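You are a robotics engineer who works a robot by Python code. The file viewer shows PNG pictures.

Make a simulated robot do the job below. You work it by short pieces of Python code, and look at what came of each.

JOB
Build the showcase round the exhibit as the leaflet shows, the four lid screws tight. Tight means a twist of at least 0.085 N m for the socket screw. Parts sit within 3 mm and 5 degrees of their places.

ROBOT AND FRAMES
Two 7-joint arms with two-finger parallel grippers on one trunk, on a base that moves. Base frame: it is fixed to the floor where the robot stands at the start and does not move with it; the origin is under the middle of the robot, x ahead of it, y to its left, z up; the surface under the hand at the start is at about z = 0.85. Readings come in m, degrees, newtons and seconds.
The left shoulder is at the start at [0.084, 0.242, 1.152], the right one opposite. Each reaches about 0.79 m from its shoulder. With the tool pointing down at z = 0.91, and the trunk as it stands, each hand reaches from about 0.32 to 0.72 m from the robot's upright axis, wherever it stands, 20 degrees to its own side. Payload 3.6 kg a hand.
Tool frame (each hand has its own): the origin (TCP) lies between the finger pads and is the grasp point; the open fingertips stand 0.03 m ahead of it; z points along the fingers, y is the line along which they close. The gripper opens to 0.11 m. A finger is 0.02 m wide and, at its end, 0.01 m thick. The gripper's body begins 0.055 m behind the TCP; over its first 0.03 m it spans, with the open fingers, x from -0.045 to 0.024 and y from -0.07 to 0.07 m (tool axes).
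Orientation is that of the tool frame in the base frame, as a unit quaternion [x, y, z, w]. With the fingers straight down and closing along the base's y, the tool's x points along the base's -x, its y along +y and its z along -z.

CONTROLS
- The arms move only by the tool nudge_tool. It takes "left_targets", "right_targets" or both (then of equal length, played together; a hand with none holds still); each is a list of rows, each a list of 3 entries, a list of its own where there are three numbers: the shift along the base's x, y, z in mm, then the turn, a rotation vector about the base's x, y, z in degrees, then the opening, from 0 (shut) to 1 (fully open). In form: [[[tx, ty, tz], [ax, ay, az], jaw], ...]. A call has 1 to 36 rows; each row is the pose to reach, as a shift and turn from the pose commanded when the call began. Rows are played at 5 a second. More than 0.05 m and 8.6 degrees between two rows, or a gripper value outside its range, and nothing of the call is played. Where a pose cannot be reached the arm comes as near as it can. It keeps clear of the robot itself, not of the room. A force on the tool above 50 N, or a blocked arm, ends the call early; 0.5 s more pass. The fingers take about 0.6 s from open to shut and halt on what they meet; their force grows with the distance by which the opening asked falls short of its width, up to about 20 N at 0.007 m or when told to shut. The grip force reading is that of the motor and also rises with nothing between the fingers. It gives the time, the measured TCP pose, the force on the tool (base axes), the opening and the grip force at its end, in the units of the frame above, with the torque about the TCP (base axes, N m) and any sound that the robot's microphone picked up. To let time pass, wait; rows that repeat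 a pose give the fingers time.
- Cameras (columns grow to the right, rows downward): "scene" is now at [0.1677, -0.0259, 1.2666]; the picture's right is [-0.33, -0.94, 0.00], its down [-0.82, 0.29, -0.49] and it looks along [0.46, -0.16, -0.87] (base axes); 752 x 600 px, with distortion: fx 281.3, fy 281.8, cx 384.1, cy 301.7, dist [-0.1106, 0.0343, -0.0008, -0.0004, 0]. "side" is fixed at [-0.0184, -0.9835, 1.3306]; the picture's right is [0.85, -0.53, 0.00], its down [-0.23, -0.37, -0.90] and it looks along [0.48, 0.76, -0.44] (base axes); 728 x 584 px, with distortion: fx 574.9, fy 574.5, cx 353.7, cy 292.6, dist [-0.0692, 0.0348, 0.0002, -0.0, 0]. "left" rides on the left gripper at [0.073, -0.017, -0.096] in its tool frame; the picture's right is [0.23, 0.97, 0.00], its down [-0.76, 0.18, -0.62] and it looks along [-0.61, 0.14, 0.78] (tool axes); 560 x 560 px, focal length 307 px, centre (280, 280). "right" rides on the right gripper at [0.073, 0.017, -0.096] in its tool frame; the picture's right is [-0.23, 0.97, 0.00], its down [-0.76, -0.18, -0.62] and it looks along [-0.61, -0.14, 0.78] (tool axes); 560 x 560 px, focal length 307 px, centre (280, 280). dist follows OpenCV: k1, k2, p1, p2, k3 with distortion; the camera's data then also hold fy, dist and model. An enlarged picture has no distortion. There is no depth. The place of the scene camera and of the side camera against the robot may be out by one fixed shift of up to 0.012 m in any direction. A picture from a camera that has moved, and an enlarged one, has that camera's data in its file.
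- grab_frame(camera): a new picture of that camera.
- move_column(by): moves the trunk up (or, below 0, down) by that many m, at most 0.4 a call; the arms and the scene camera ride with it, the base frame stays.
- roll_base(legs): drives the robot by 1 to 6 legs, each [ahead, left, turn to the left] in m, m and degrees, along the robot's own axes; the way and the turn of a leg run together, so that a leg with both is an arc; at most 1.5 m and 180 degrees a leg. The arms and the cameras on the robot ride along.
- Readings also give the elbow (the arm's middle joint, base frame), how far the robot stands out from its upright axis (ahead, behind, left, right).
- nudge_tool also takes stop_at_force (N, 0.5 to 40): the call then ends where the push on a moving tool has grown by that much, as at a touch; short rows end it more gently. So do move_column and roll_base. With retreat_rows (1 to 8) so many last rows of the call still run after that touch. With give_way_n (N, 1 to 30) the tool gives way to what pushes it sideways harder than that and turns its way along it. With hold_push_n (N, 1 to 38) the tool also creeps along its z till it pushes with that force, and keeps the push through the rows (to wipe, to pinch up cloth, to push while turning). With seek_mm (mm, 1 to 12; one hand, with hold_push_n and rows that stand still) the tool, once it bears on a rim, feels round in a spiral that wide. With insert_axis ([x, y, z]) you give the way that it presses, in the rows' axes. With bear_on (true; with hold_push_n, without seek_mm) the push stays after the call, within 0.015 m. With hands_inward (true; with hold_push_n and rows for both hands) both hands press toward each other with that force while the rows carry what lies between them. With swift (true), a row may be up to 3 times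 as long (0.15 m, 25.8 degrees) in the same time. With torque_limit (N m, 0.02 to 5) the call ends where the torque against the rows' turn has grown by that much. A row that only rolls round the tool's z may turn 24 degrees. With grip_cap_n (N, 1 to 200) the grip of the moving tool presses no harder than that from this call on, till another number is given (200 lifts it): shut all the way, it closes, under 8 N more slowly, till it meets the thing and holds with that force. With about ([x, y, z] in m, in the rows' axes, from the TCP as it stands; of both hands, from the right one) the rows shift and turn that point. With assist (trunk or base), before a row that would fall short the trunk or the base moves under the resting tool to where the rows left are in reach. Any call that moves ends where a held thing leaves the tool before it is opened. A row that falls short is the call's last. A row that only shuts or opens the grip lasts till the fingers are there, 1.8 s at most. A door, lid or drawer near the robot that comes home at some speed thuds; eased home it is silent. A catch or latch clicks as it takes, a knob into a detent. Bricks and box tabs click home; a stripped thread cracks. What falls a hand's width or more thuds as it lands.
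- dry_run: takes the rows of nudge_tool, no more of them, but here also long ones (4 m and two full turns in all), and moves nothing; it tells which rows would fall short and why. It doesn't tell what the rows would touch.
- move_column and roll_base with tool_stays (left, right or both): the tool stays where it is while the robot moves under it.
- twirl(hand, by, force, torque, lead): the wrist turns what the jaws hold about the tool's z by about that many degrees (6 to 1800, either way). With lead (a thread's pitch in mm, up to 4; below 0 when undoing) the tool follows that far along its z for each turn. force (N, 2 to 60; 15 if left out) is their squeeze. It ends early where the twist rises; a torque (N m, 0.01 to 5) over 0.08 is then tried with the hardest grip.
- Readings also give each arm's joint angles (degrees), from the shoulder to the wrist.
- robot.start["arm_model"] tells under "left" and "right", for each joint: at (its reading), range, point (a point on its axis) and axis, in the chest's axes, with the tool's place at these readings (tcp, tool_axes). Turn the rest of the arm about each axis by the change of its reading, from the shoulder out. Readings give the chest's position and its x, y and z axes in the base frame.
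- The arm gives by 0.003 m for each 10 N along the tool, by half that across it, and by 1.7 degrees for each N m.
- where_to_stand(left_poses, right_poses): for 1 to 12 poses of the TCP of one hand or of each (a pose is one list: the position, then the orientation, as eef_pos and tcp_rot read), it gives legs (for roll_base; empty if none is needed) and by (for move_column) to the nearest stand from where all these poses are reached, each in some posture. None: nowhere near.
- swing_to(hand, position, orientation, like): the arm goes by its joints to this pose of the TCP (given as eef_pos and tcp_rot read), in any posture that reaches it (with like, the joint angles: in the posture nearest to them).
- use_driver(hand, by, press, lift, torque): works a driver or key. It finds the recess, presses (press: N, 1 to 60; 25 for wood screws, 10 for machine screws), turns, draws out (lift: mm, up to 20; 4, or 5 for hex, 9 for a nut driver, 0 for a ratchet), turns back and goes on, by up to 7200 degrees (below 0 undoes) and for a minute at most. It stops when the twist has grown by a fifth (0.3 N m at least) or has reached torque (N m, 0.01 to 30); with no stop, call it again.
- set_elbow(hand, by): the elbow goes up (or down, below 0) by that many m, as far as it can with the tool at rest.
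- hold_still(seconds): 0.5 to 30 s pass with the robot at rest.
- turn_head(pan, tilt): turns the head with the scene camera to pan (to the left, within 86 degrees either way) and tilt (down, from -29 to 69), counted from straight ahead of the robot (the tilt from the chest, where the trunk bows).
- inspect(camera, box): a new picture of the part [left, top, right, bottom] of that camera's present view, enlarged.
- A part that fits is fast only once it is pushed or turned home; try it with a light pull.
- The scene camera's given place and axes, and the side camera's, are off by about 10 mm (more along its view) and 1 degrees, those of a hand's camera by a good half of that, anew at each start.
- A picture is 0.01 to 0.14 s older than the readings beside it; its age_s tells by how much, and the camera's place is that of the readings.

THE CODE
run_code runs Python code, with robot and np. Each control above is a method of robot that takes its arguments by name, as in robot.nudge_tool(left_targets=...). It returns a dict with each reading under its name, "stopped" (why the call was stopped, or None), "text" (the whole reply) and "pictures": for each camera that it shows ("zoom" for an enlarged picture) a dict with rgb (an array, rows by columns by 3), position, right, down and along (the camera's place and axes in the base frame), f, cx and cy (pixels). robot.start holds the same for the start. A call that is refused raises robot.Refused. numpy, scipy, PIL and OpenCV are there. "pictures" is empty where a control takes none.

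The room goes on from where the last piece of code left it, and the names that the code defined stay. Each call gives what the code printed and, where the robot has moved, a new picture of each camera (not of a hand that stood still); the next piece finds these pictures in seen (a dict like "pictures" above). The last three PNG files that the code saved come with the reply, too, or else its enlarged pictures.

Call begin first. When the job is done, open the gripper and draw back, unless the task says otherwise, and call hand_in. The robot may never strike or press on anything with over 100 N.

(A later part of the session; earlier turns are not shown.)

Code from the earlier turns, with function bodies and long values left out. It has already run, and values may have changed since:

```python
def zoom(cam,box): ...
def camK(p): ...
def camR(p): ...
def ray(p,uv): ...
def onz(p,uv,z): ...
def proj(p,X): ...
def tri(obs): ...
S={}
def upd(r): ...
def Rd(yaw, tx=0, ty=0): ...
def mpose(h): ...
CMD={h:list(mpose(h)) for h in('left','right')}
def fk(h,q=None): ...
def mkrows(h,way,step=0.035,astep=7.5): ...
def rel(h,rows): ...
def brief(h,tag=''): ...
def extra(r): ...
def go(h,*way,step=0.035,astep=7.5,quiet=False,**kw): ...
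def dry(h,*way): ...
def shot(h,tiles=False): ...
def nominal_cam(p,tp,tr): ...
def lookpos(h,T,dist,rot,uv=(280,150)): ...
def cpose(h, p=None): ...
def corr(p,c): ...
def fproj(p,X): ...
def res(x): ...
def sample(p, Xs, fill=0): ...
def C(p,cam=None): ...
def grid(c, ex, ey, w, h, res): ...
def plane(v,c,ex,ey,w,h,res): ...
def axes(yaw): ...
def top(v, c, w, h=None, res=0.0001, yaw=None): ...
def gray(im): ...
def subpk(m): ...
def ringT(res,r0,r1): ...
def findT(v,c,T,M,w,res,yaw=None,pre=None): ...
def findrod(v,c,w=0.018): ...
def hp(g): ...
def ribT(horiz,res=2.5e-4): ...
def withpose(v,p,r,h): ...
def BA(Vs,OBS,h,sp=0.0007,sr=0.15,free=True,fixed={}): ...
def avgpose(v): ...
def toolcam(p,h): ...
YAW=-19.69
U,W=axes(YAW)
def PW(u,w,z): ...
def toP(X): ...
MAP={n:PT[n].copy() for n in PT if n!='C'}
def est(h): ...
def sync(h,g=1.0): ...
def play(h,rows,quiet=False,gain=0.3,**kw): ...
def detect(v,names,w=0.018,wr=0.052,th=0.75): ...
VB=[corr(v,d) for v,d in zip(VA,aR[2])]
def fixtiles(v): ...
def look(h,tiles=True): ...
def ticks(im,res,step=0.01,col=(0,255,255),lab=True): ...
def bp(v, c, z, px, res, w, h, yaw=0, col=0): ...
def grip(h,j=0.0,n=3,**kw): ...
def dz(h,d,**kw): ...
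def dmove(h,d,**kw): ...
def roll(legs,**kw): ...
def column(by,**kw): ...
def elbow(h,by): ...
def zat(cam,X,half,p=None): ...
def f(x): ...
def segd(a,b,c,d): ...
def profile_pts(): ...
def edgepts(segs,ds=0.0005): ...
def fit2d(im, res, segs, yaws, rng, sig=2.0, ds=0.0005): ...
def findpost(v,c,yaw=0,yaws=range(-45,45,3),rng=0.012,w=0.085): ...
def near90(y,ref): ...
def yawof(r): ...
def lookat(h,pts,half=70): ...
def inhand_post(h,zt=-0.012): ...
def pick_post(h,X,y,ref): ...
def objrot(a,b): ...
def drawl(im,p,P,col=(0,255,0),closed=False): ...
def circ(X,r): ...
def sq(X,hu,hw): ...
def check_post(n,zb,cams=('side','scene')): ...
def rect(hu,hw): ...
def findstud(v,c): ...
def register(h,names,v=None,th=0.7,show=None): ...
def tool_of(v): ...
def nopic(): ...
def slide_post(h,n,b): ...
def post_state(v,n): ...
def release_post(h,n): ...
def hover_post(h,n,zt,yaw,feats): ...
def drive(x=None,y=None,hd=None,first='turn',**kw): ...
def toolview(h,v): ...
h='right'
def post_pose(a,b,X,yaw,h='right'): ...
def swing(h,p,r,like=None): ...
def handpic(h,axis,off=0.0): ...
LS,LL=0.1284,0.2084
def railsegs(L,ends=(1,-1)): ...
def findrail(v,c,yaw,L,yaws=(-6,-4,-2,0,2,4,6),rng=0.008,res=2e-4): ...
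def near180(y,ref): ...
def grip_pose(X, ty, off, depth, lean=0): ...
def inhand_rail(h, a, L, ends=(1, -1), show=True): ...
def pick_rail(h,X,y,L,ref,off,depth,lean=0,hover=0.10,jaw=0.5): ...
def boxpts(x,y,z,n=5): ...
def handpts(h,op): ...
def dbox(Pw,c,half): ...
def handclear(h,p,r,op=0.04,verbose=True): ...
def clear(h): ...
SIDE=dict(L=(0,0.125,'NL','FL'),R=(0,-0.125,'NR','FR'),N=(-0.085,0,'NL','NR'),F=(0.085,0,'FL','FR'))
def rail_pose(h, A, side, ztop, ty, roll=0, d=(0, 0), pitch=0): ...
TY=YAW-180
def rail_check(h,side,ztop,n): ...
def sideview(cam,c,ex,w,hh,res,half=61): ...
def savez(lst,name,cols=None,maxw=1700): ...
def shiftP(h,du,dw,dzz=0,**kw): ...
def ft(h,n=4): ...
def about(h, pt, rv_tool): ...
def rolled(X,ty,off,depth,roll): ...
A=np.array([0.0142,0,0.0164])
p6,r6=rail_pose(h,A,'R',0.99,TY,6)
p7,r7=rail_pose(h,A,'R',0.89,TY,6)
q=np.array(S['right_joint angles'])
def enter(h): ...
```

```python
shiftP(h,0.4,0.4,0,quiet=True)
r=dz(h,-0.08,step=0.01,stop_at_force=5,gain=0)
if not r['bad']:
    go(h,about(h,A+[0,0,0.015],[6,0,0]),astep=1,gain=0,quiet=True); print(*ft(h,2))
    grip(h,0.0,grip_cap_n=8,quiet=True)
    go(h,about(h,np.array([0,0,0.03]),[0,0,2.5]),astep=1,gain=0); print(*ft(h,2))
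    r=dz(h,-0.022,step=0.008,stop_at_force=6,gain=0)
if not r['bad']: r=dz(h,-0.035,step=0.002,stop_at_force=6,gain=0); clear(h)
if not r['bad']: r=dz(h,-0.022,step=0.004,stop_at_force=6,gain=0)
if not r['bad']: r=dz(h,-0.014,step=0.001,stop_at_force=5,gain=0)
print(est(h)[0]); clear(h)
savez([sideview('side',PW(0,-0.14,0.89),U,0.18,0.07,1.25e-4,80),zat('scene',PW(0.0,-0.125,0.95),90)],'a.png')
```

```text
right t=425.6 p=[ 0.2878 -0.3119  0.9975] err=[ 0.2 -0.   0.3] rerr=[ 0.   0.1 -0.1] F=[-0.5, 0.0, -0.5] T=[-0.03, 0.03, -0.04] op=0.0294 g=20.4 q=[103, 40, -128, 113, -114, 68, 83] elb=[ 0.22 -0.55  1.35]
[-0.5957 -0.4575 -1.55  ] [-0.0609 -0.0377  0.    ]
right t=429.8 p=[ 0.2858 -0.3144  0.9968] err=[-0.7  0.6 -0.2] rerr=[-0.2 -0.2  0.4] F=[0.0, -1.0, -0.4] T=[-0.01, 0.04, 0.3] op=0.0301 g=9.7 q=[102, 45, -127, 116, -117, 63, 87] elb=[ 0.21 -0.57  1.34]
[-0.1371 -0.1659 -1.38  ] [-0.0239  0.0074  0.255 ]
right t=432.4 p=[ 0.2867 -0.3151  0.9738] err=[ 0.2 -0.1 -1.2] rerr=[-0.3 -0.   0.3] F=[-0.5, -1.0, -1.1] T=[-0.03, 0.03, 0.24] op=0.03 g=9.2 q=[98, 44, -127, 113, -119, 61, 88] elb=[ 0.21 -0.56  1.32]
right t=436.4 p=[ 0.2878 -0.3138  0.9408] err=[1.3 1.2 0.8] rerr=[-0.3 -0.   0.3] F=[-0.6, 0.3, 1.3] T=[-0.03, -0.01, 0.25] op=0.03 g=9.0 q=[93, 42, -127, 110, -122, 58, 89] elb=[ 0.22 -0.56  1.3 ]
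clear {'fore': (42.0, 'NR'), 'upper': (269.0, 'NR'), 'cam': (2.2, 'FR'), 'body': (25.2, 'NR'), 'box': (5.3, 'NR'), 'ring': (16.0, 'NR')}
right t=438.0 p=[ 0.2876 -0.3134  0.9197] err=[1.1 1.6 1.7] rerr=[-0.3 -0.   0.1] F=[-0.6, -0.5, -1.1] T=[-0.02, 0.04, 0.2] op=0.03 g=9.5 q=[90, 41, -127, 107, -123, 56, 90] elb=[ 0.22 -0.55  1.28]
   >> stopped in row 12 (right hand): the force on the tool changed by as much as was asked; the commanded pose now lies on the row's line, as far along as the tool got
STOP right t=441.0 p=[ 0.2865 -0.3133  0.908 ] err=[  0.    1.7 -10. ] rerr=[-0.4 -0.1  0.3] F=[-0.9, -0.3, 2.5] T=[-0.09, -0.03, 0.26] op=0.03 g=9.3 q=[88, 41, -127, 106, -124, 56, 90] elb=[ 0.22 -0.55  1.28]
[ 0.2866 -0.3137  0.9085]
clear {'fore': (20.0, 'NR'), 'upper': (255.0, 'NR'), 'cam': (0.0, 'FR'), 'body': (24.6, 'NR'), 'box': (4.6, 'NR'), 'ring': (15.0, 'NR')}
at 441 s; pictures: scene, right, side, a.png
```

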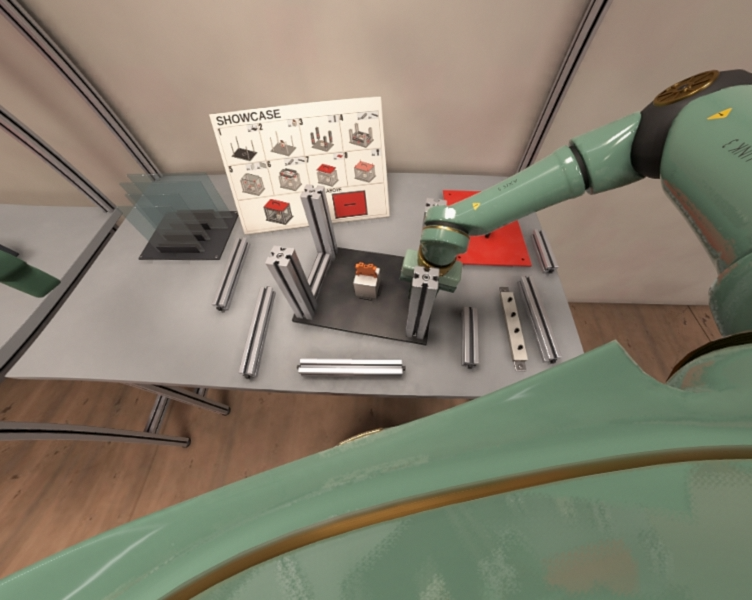

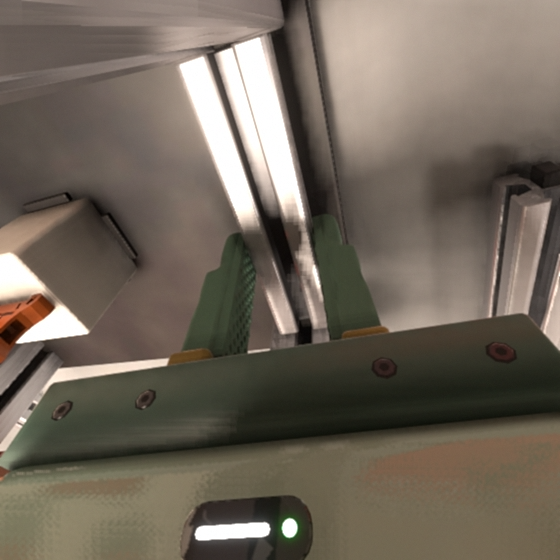

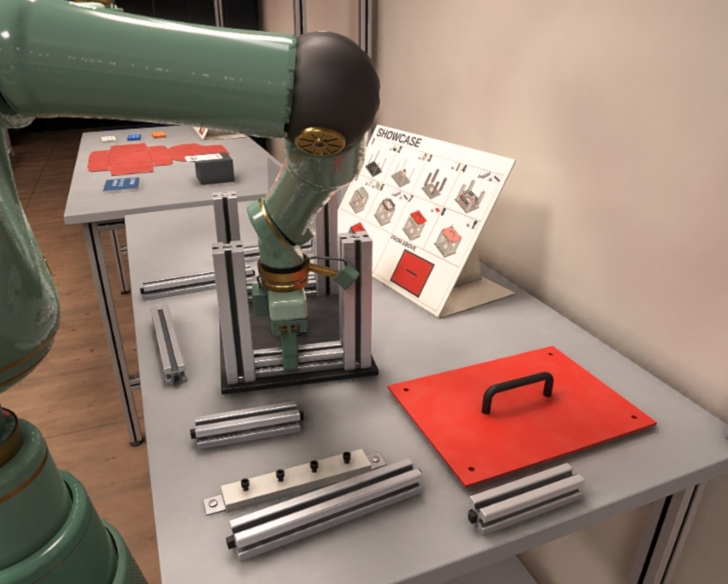

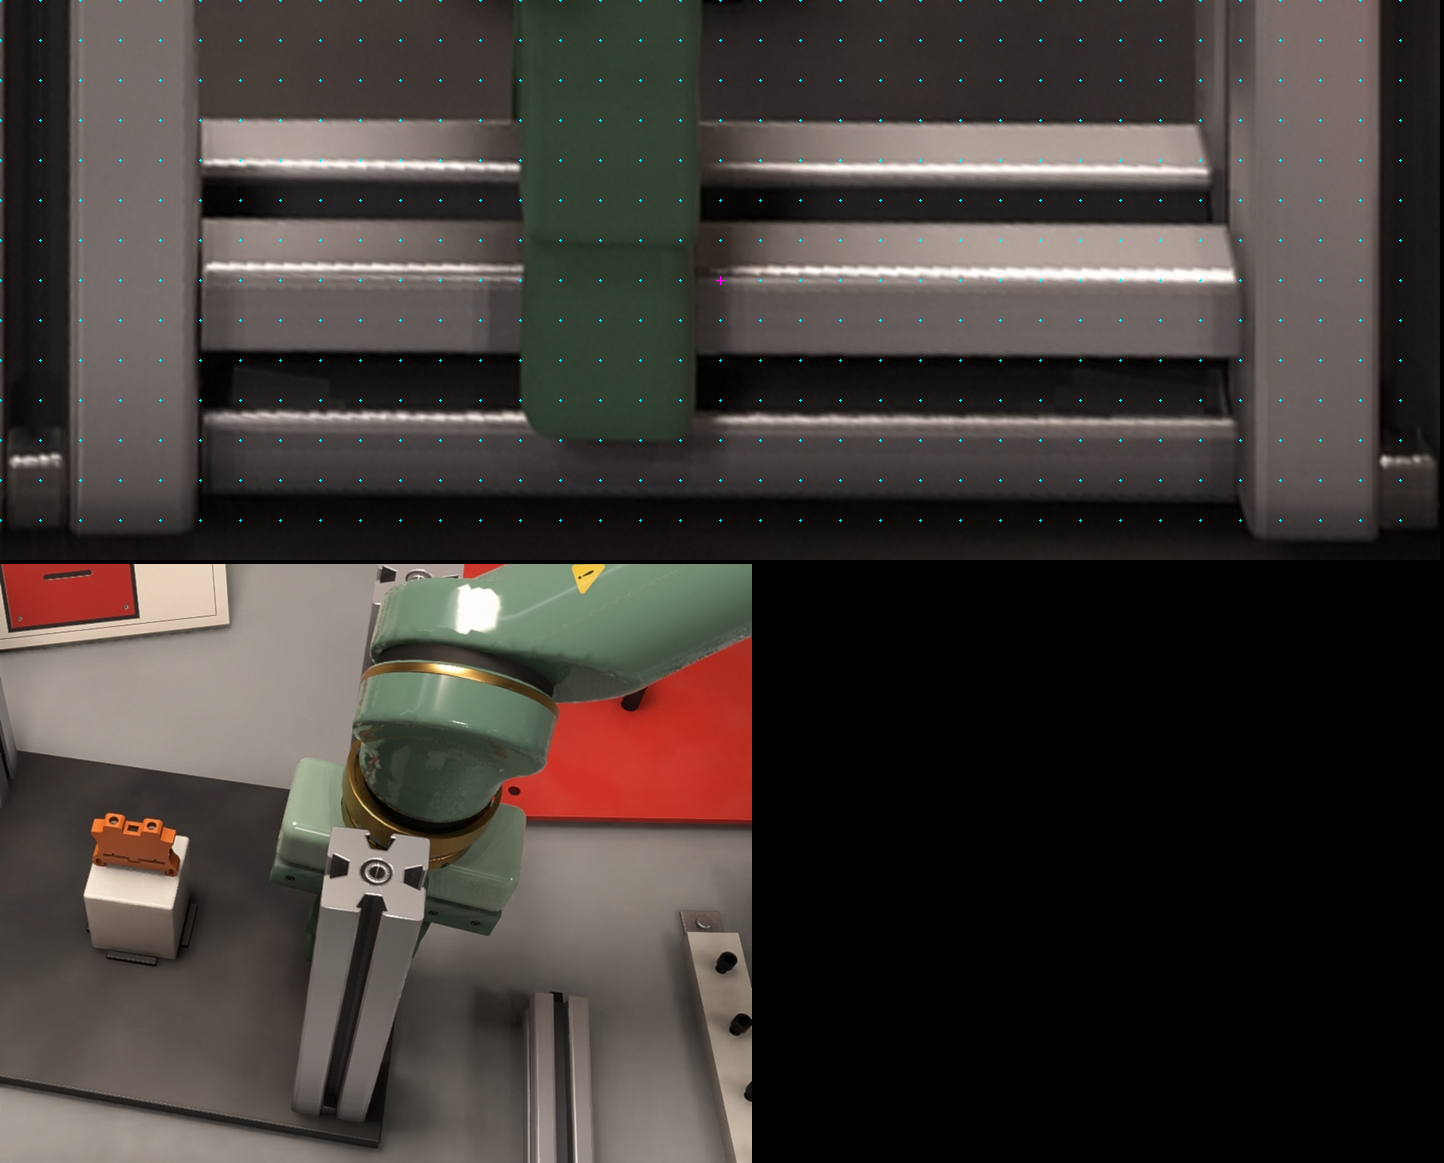

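```python
grip(h,0.42,grip_cap_n=200)
shiftP(h,0.5,-1.5,0,quiet=True)
r=dz(h,0.07,step=0.007,stop_at_force=4,gain=0)
if not r['bad']:
    dz(h,0.13,step=0.02,stop_at_force=4)
    go(h,(PW(-0.02,-0.125,1.2),Rd(TY,0,12),0.8)); dz(h,0,quiet=True)
    v=lookat(h,[MAP['FR'],MAP['NR'],PW(0,-0.125,0.892)],70)
    X,y,s,im=findrail(v,PW(0,-0.125,0.892),YAW,LS,(-1,0,1),0.003); print(toP(X)*1000,y-YAW,s)
    savez([post_state(v,'FR'),post_state(v,'NR'),im,sideview('side',PW(0,-0.14,0.89),U,0.18,0.07,1.25e-4,80)],'a.png')
for i in(6,8,1):
    for c,yy in[([0.165,-0.135,0.88],-80)]:
        savez([ticks(top(VB[j],[0.2,-0.3,0.88],0.8,0.3,res=1e-3,yaw=0)[0],1e-3,0.05) for j in(6,8,1,7)],'b.png',2)
```

```text
right t=441.9 p=[ 0.2873 -0.3148  0.909 ] err=[ 0.7 -1.1  0.5] rerr=[ 0.5  0.  -0.3] F=[0.4, -0.7, 0.2] T=[0.03, -0.03, 0.04] op=0.0462 g=0.1 q=[88, 41, -127, 106, -124, 55, 91] elb=[ 0.22 -0.55  1.27]
right t=446.1 p=[ 0.2863 -0.3174  0.9789] err=[-0.2 -2.1  0.4] rerr=[ 0.5  0.  -0.3] F=[0.1, -0.5, 0.3] T=[0.0, 0.02, -0.07] op=0.0462 g=0.0 q=[97, 46, -125, 114, -120, 63, 87] elb=[ 0.21 -0.57  1.32]
right t=451.8 p=[ 0.2859 -0.3166  1.1084] err=[-0.6 -1.3 -0.1] rerr=[ 0.5  0.  -0.3] F=[-0.7, -0.4, 0.2] T=[0.02, 0.02, 0.02] op=0.0462 g=0.0 q=[116, 50, -122, 122, -107, 77, 78] elb=[ 0.19 -0.59  1.39]
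right t=452.8 p=[ 0.2805 -0.3125  1.2001] err=[-1.5 -2.2  0.1] rerr=[-0.1  0.  -0.1] F=[0.0, -0.5, 0.3] T=[-0.04, 0.0, 0.01] op=0.0876 g=0.1 q=[131, 44, -119, 125, -108, 92, 77] elb=[ 0.17 -0.58  1.45]
[  -0.2202 -125.603   892.    ] -0.3993837329206862 0.9088430894198001
FR post vs map [-0.12 -0.3 ] post vs rod [ 0.19 -0.71] yaw -0.06 scores 0.88 0.71
NR post vs map [-0.52  0.42] post vs rod [-0.17  0.35] yaw 1.07 scores 0.86 0.89
at 453 s; pictures: scene, right, side, a.png, b.png
```

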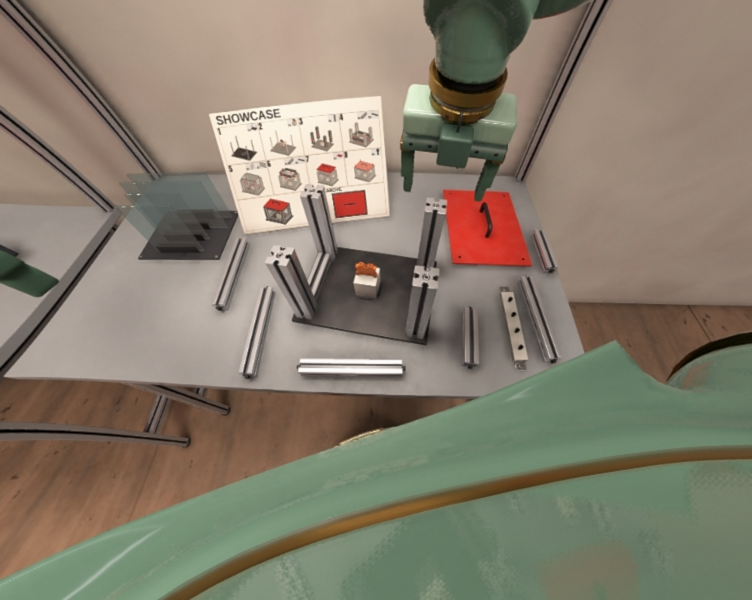

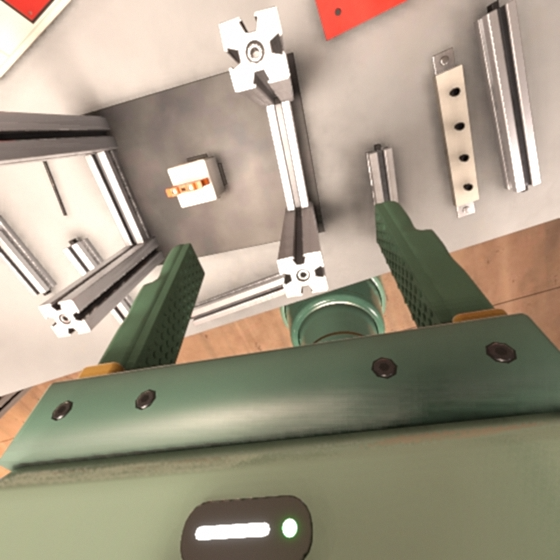

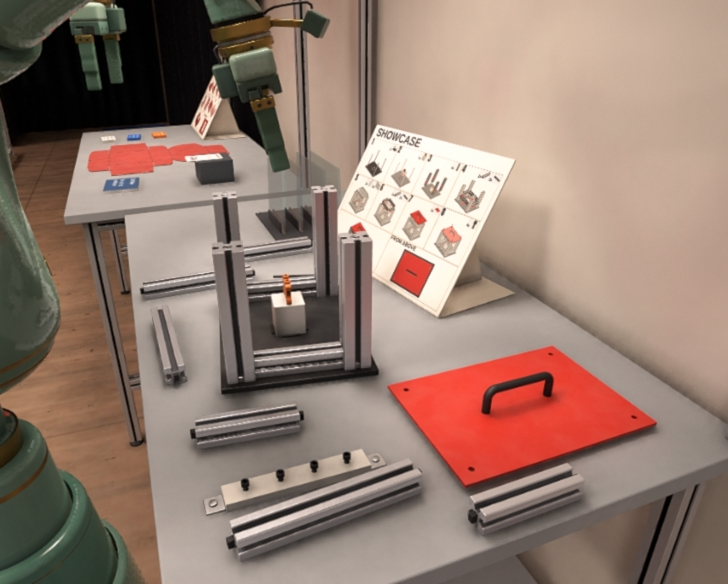

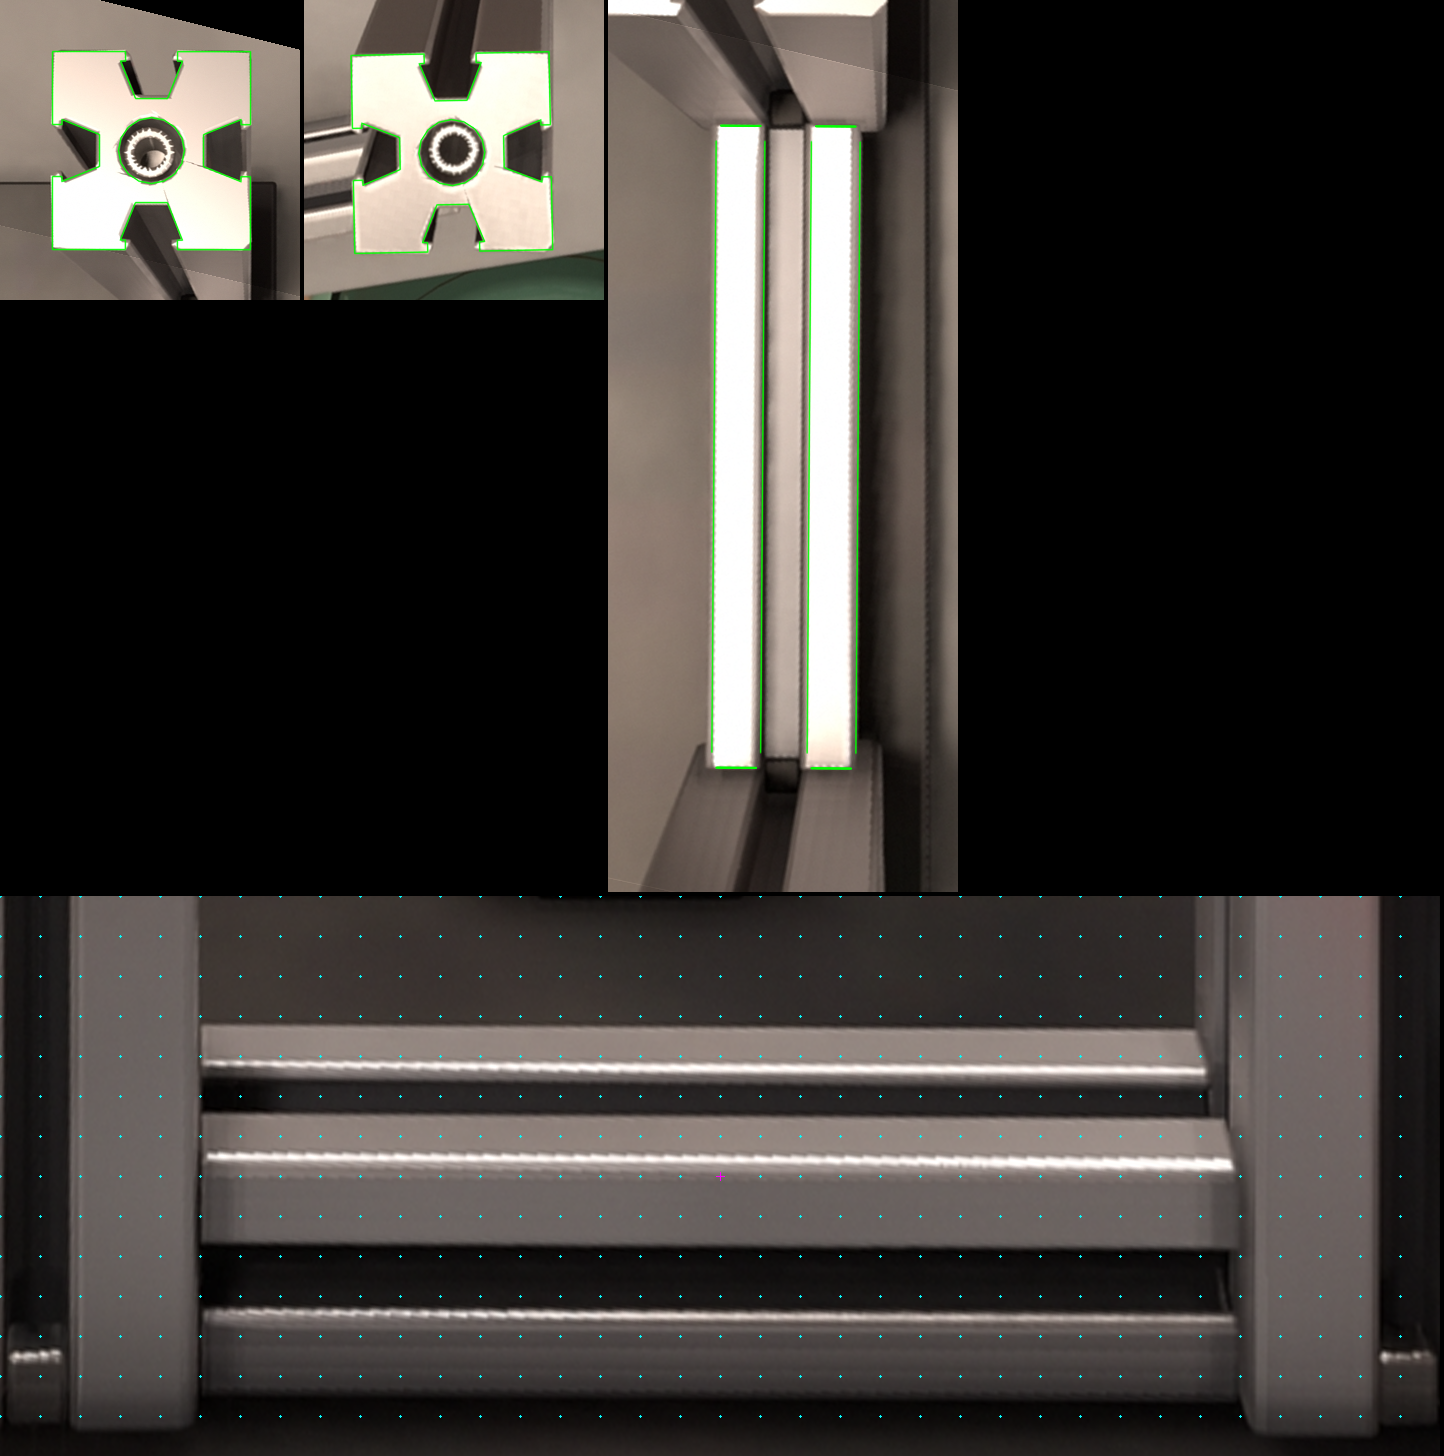

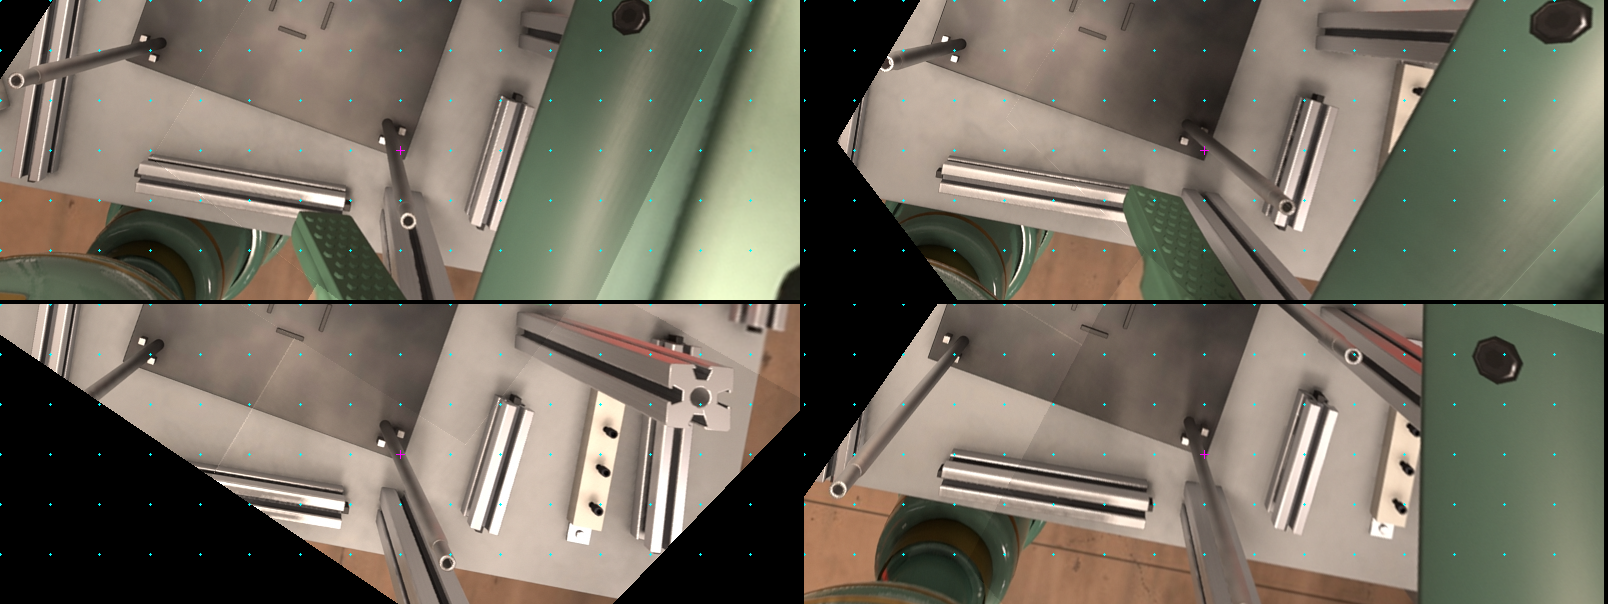

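```python
LS,LL=0.1286,0.2086
go(h,([0.2,-0.2,1.2],Rd(-140)),([0.17,-0.11,1.12],Rd(-98,0,14),0.5)); clear(h)
dz(h,0,quiet=True); v=look(h); X,y,s,im0=findrail(v,[0.160,-0.141,0.88],-98,LL); print(X,y,s)
savez([im0],'a.png')
```

```text
right t=456.6 p=[ 0.1709 -0.1095  1.1192] err=[ 0.9  0.5 -0.8] rerr=[-0.4  0.1 -0.1] F=[0.0, 0.0, -0.2] T=[-0.03, 0.0, 0.01] op=0.0545 g=0.1 q=[112, 15, -110, 122, -108, 66, 17] elb=[ 0.24 -0.41  1.41]
clear {'fore': (226.0, 'NR'), 'upper': (280.0, 'NR'), 'cam': (186.0, 'NL'), 'body': (135.5, 'NL'), 'box': (143.3, 'NR'), 'ring': (187.9, 'NR')}
[ 0.155  -0.1393  0.88  ] -99.45898828962274 0.6117588318983035
at 457 s; pictures: scene, right, side, a.png
```

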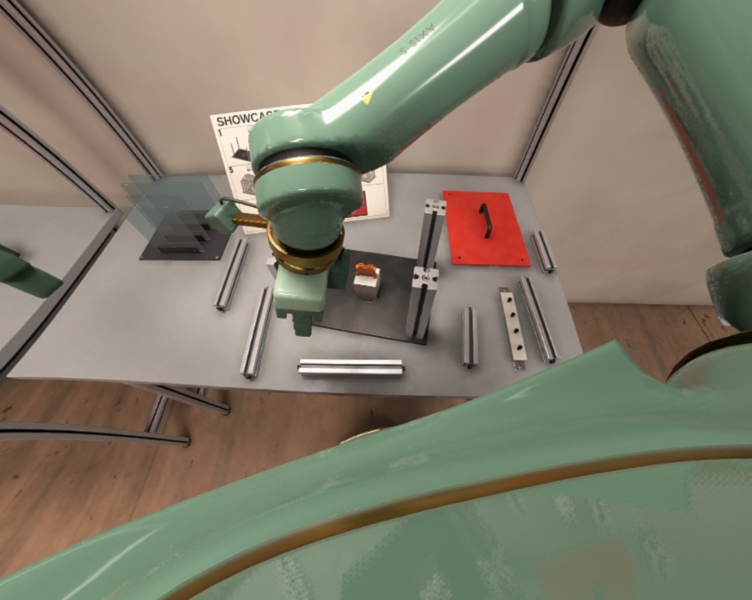

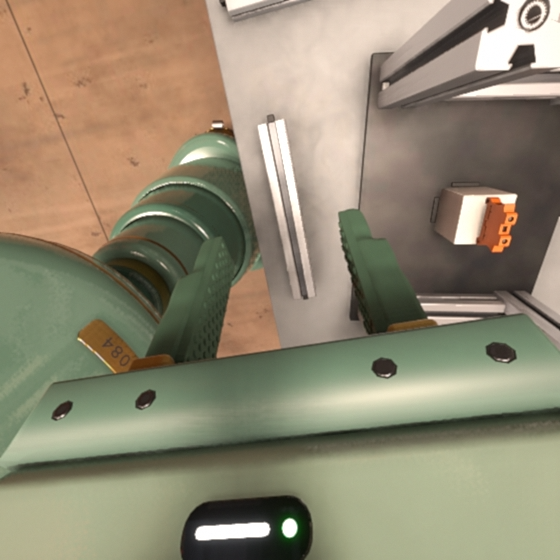

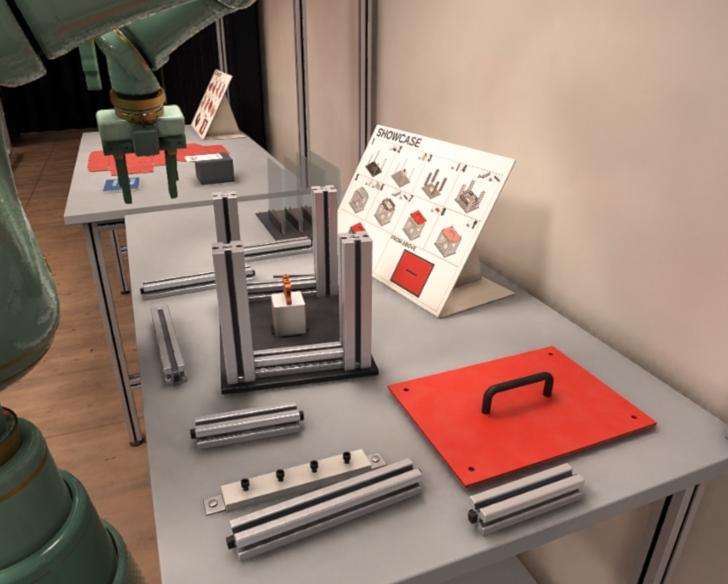

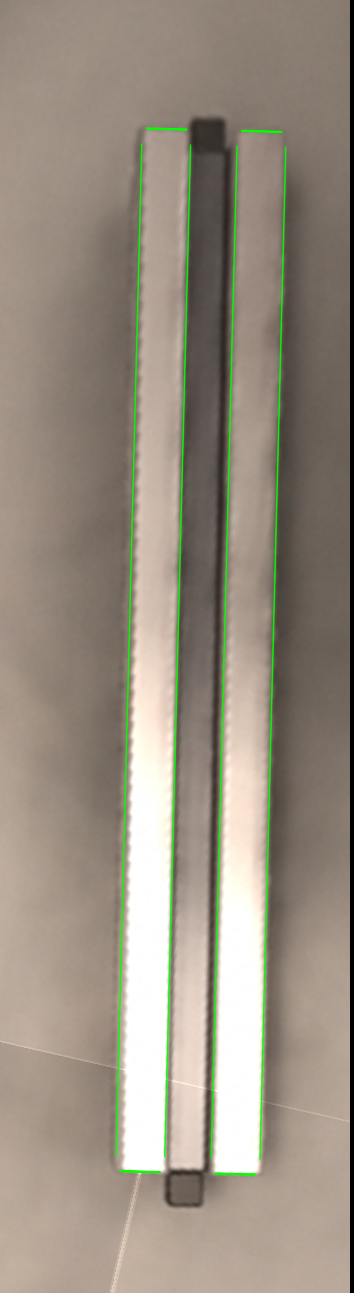

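```python
A,im=pick_rail(h,X,y,LL,-99,0.028,0.024,lean=14); clear(h)
dz(h,0.05,step=0.015); dz(h,0,quiet=True)
savez([im,inhand_rail(h,A,LL),sideview('scene',CMD[h][0],W*-1,0.28,0.08,2e-4,130)],'a.png')
```

```text
right t=458.5 p=[ 0.1634 -0.0932  0.9854] err=[0.9 1.  0.3] rerr=[-0.   0.4  0.4] F=[-0.8, 0.1, 0.7] T=[-0.01, -0.02, 0.0] op=0.0545 g=0.1 q=[96, 6, -122, 114, -128, 58, 30] elb=[ 0.25 -0.37  1.32]
rail [ 0.1561 -0.1396  0.88  ] -99.46 0.49 [ 1.1 -0.3  0. ]
clear {'fore': (119.0, 'NR'), 'upper': (202.0, 'NR'), 'cam': (87.7, 'NL'), 'body': (66.7, 'NL'), 'box': (104.2, 'NR'), 'ring': (106.3, 'NL')}
right t=461.7 p=[ 0.1581 -0.1187  0.8854] err=[-1.   0.3  0.3] rerr=[-0.1  0.2 -0.2] F=[-0.8, -0.4, 0.9] T=[0.0, 0.0, 0.04] op=0.0545 g=0.1 q=[84, 7, -130, 106, -141, 52, 35] elb=[ 0.25 -0.37  1.25]
right t=463.1 p=[ 0.158  -0.1192  0.8852] err=[-1.1 -0.1 -0. ] rerr=[-0.   0.2 -0.1] F=[0.1, 0.5, 0.9] T=[0.02, -0.03, -0.02] op=0.0298 g=20.0 q=[83, 7, -130, 106, -141, 52, 35] elb=[ 0.25 -0.37  1.25]
rail top middle in the tool [-0.0205  0.      0.0053]
right t=464.4 p=[ 0.1586 -0.1183  0.9044] err=[-0.5  0.8 -0.8] rerr=[-0.   0.2 -0.1] F=[0.2, -0.2, -2.2] T=[0.03, 0.02, -0.02] op=0.0298 g=20.1 q=[86, 8, -129, 109, -140, 54, 35] elb=[ 0.25 -0.38  1.26]
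clear {'fore': (46.0, 'NR'), 'upper': (148.0, 'NR'), 'cam': (76.4, 'NL'), 'body': (83.4, 'NL'), 'box': (82.7, 'NR'), 'ring': (87.2, 'NR')}
right t=465.6 p=[ 0.1584 -0.1189  0.955 ] err=[-0.6 -0.  -0.1] rerr=[-0.1 -0.  -0.1] F=[-0.1, 0.5, -1.5] T=[0.03, 0.02, 0.01] op=0.0298 g=20.0 q=[92, 9, -125, 116, -135, 57, 33] elb=[ 0.26 -0.39  1.29]
picture scaled to (1144, 1950)
at 466 s; pictures: scene, right, side, a.png
```

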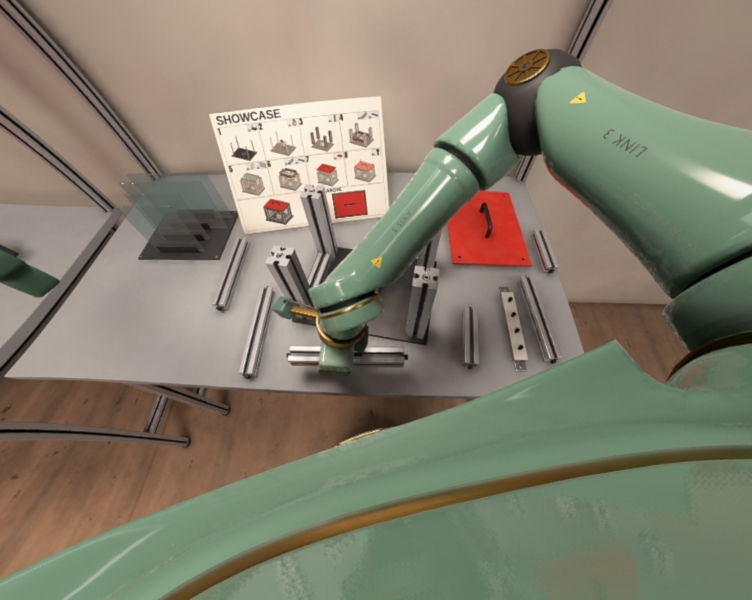

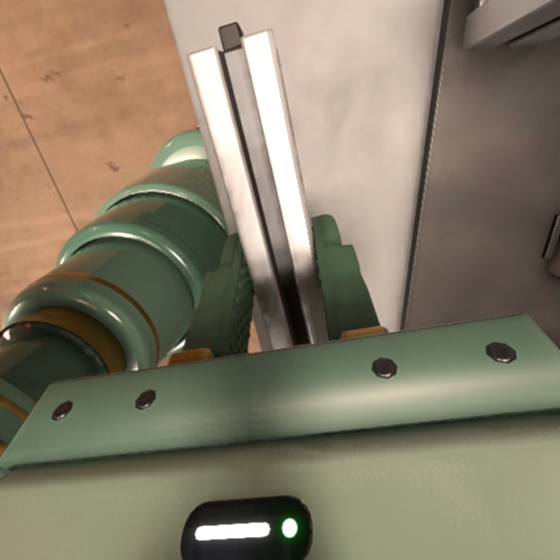

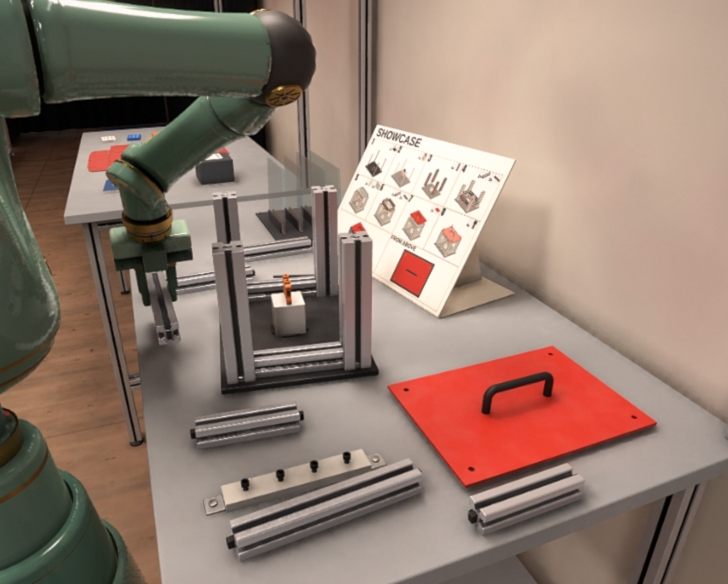

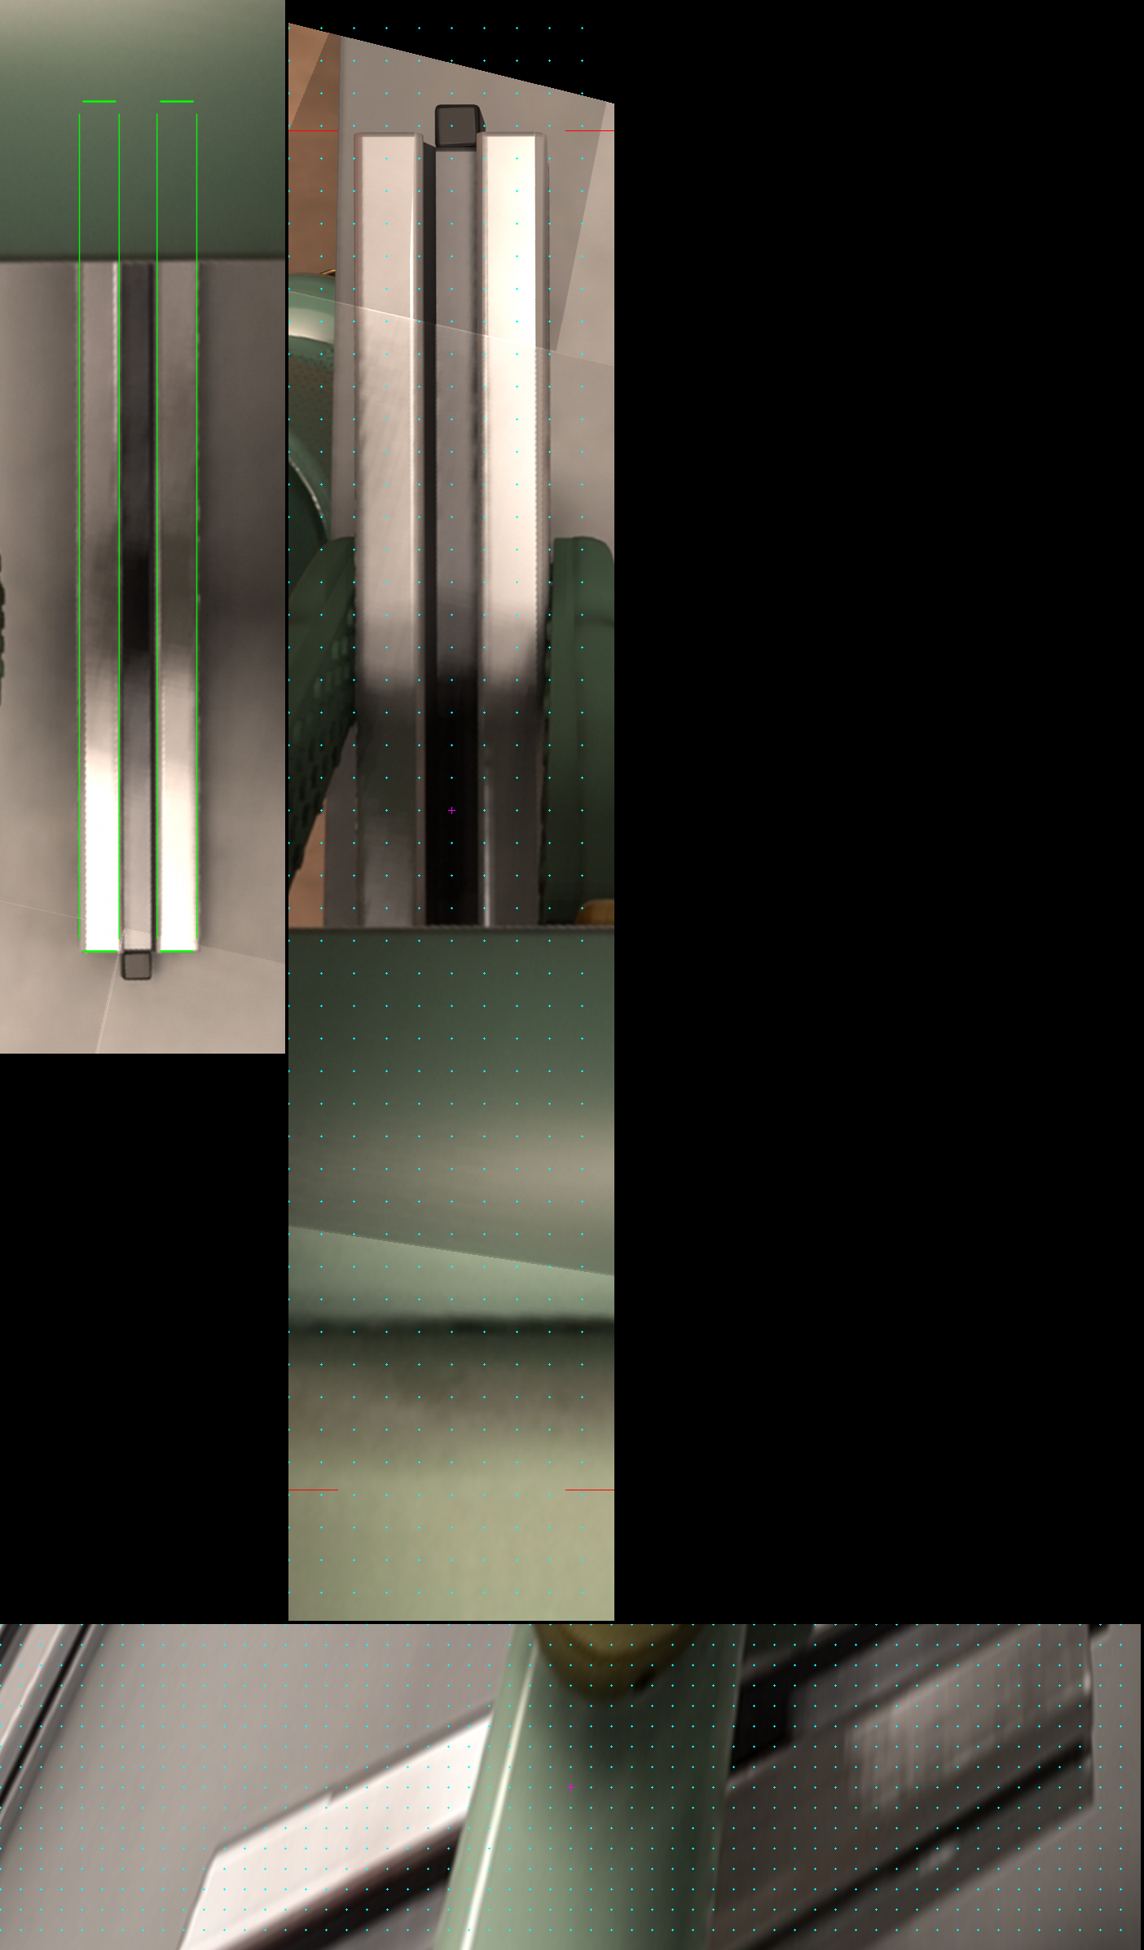

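```python
TL=YAW-90
print(handclear(h,*rail_pose(h,A,'N',0.892,TL)))
go(h,(CMD[h][0]*[1,1,0]+[0,0,1.14],),step=0.025)
go(h,rail_pose(h,A,'N',1.13,TL),step=0.025)
go(h,rail_pose(h,A,'N',1.0945,TL),step=0.01,stop_at_force=3.5); dz(h,0,quiet=True); clear(h)
def long_check(h,side,ztop):
    u=SIDE[side][0]
    return rail_check(h,side,ztop,side+'L')+[sideview('side',PW(u,-0.105,1.075),U,0.06,0.06,1.25e-4,61),zat('scene',PW(u,-0.1,1.07),62)['rgb'],zat('scene',PW(u,0.1,1.07),62)['rgb']]
savez(long_check(h,'N',1.0945),'a.png')
```

```text
{'cam': (np.float64(15.7), 'NL'), 'body': (np.float64(26.0), 'blk'), 'box': (np.float64(49.6), 'ex'), 'ring': (np.float64(54.8), 'NR')}
right t=468.0 p=[ 0.159  -0.1188  1.1393] err=[ 0.4 -0.1 -0.7] rerr=[-0.   0.1 -0.1] F=[-0.5, -0.2, -0.8] T=[0.02, -0.02, -0.01] op=0.0298 g=20.2 q=[115, 16, -109, 126, -107, 67, 20] elb=[ 0.24 -0.42  1.43]
right t=469.6 p=[ 0.2692 -0.1521  1.1363] err=[-0.6 -0.6  1. ] rerr=[-0.3 -0.3  0.1] F=[-0.3, -0.5, -1.8] T=[0.06, -0.02, -0.01] op=0.0298 g=20.2 q=[113, 25, -113, 113, -103, 68, 6] elb=[ 0.24 -0.47  1.41]
right t=471.6 p=[ 0.2681 -0.1506  1.0998] err=[-1.7  0.9 -0. ] rerr=[ 0.  -0.3 -0.1] F=[-0.3, -0.6, -2.7] T=[0.03, -0.01, 0.01] op=0.0298 g=20.3 q=[109, 24, -115, 113, -108, 64, 10] elb=[ 0.24 -0.47  1.39]
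clear {'fore': (194.0, 'NR'), 'upper': (281.0, 'NR'), 'cam': (155.3, 'NL'), 'body': (122.0, 'NL'), 'box': (109.8, 'NR'), 'ring': (152.9, 'NR')}
at 472 s; pictures: scene, right, side, a.png
```

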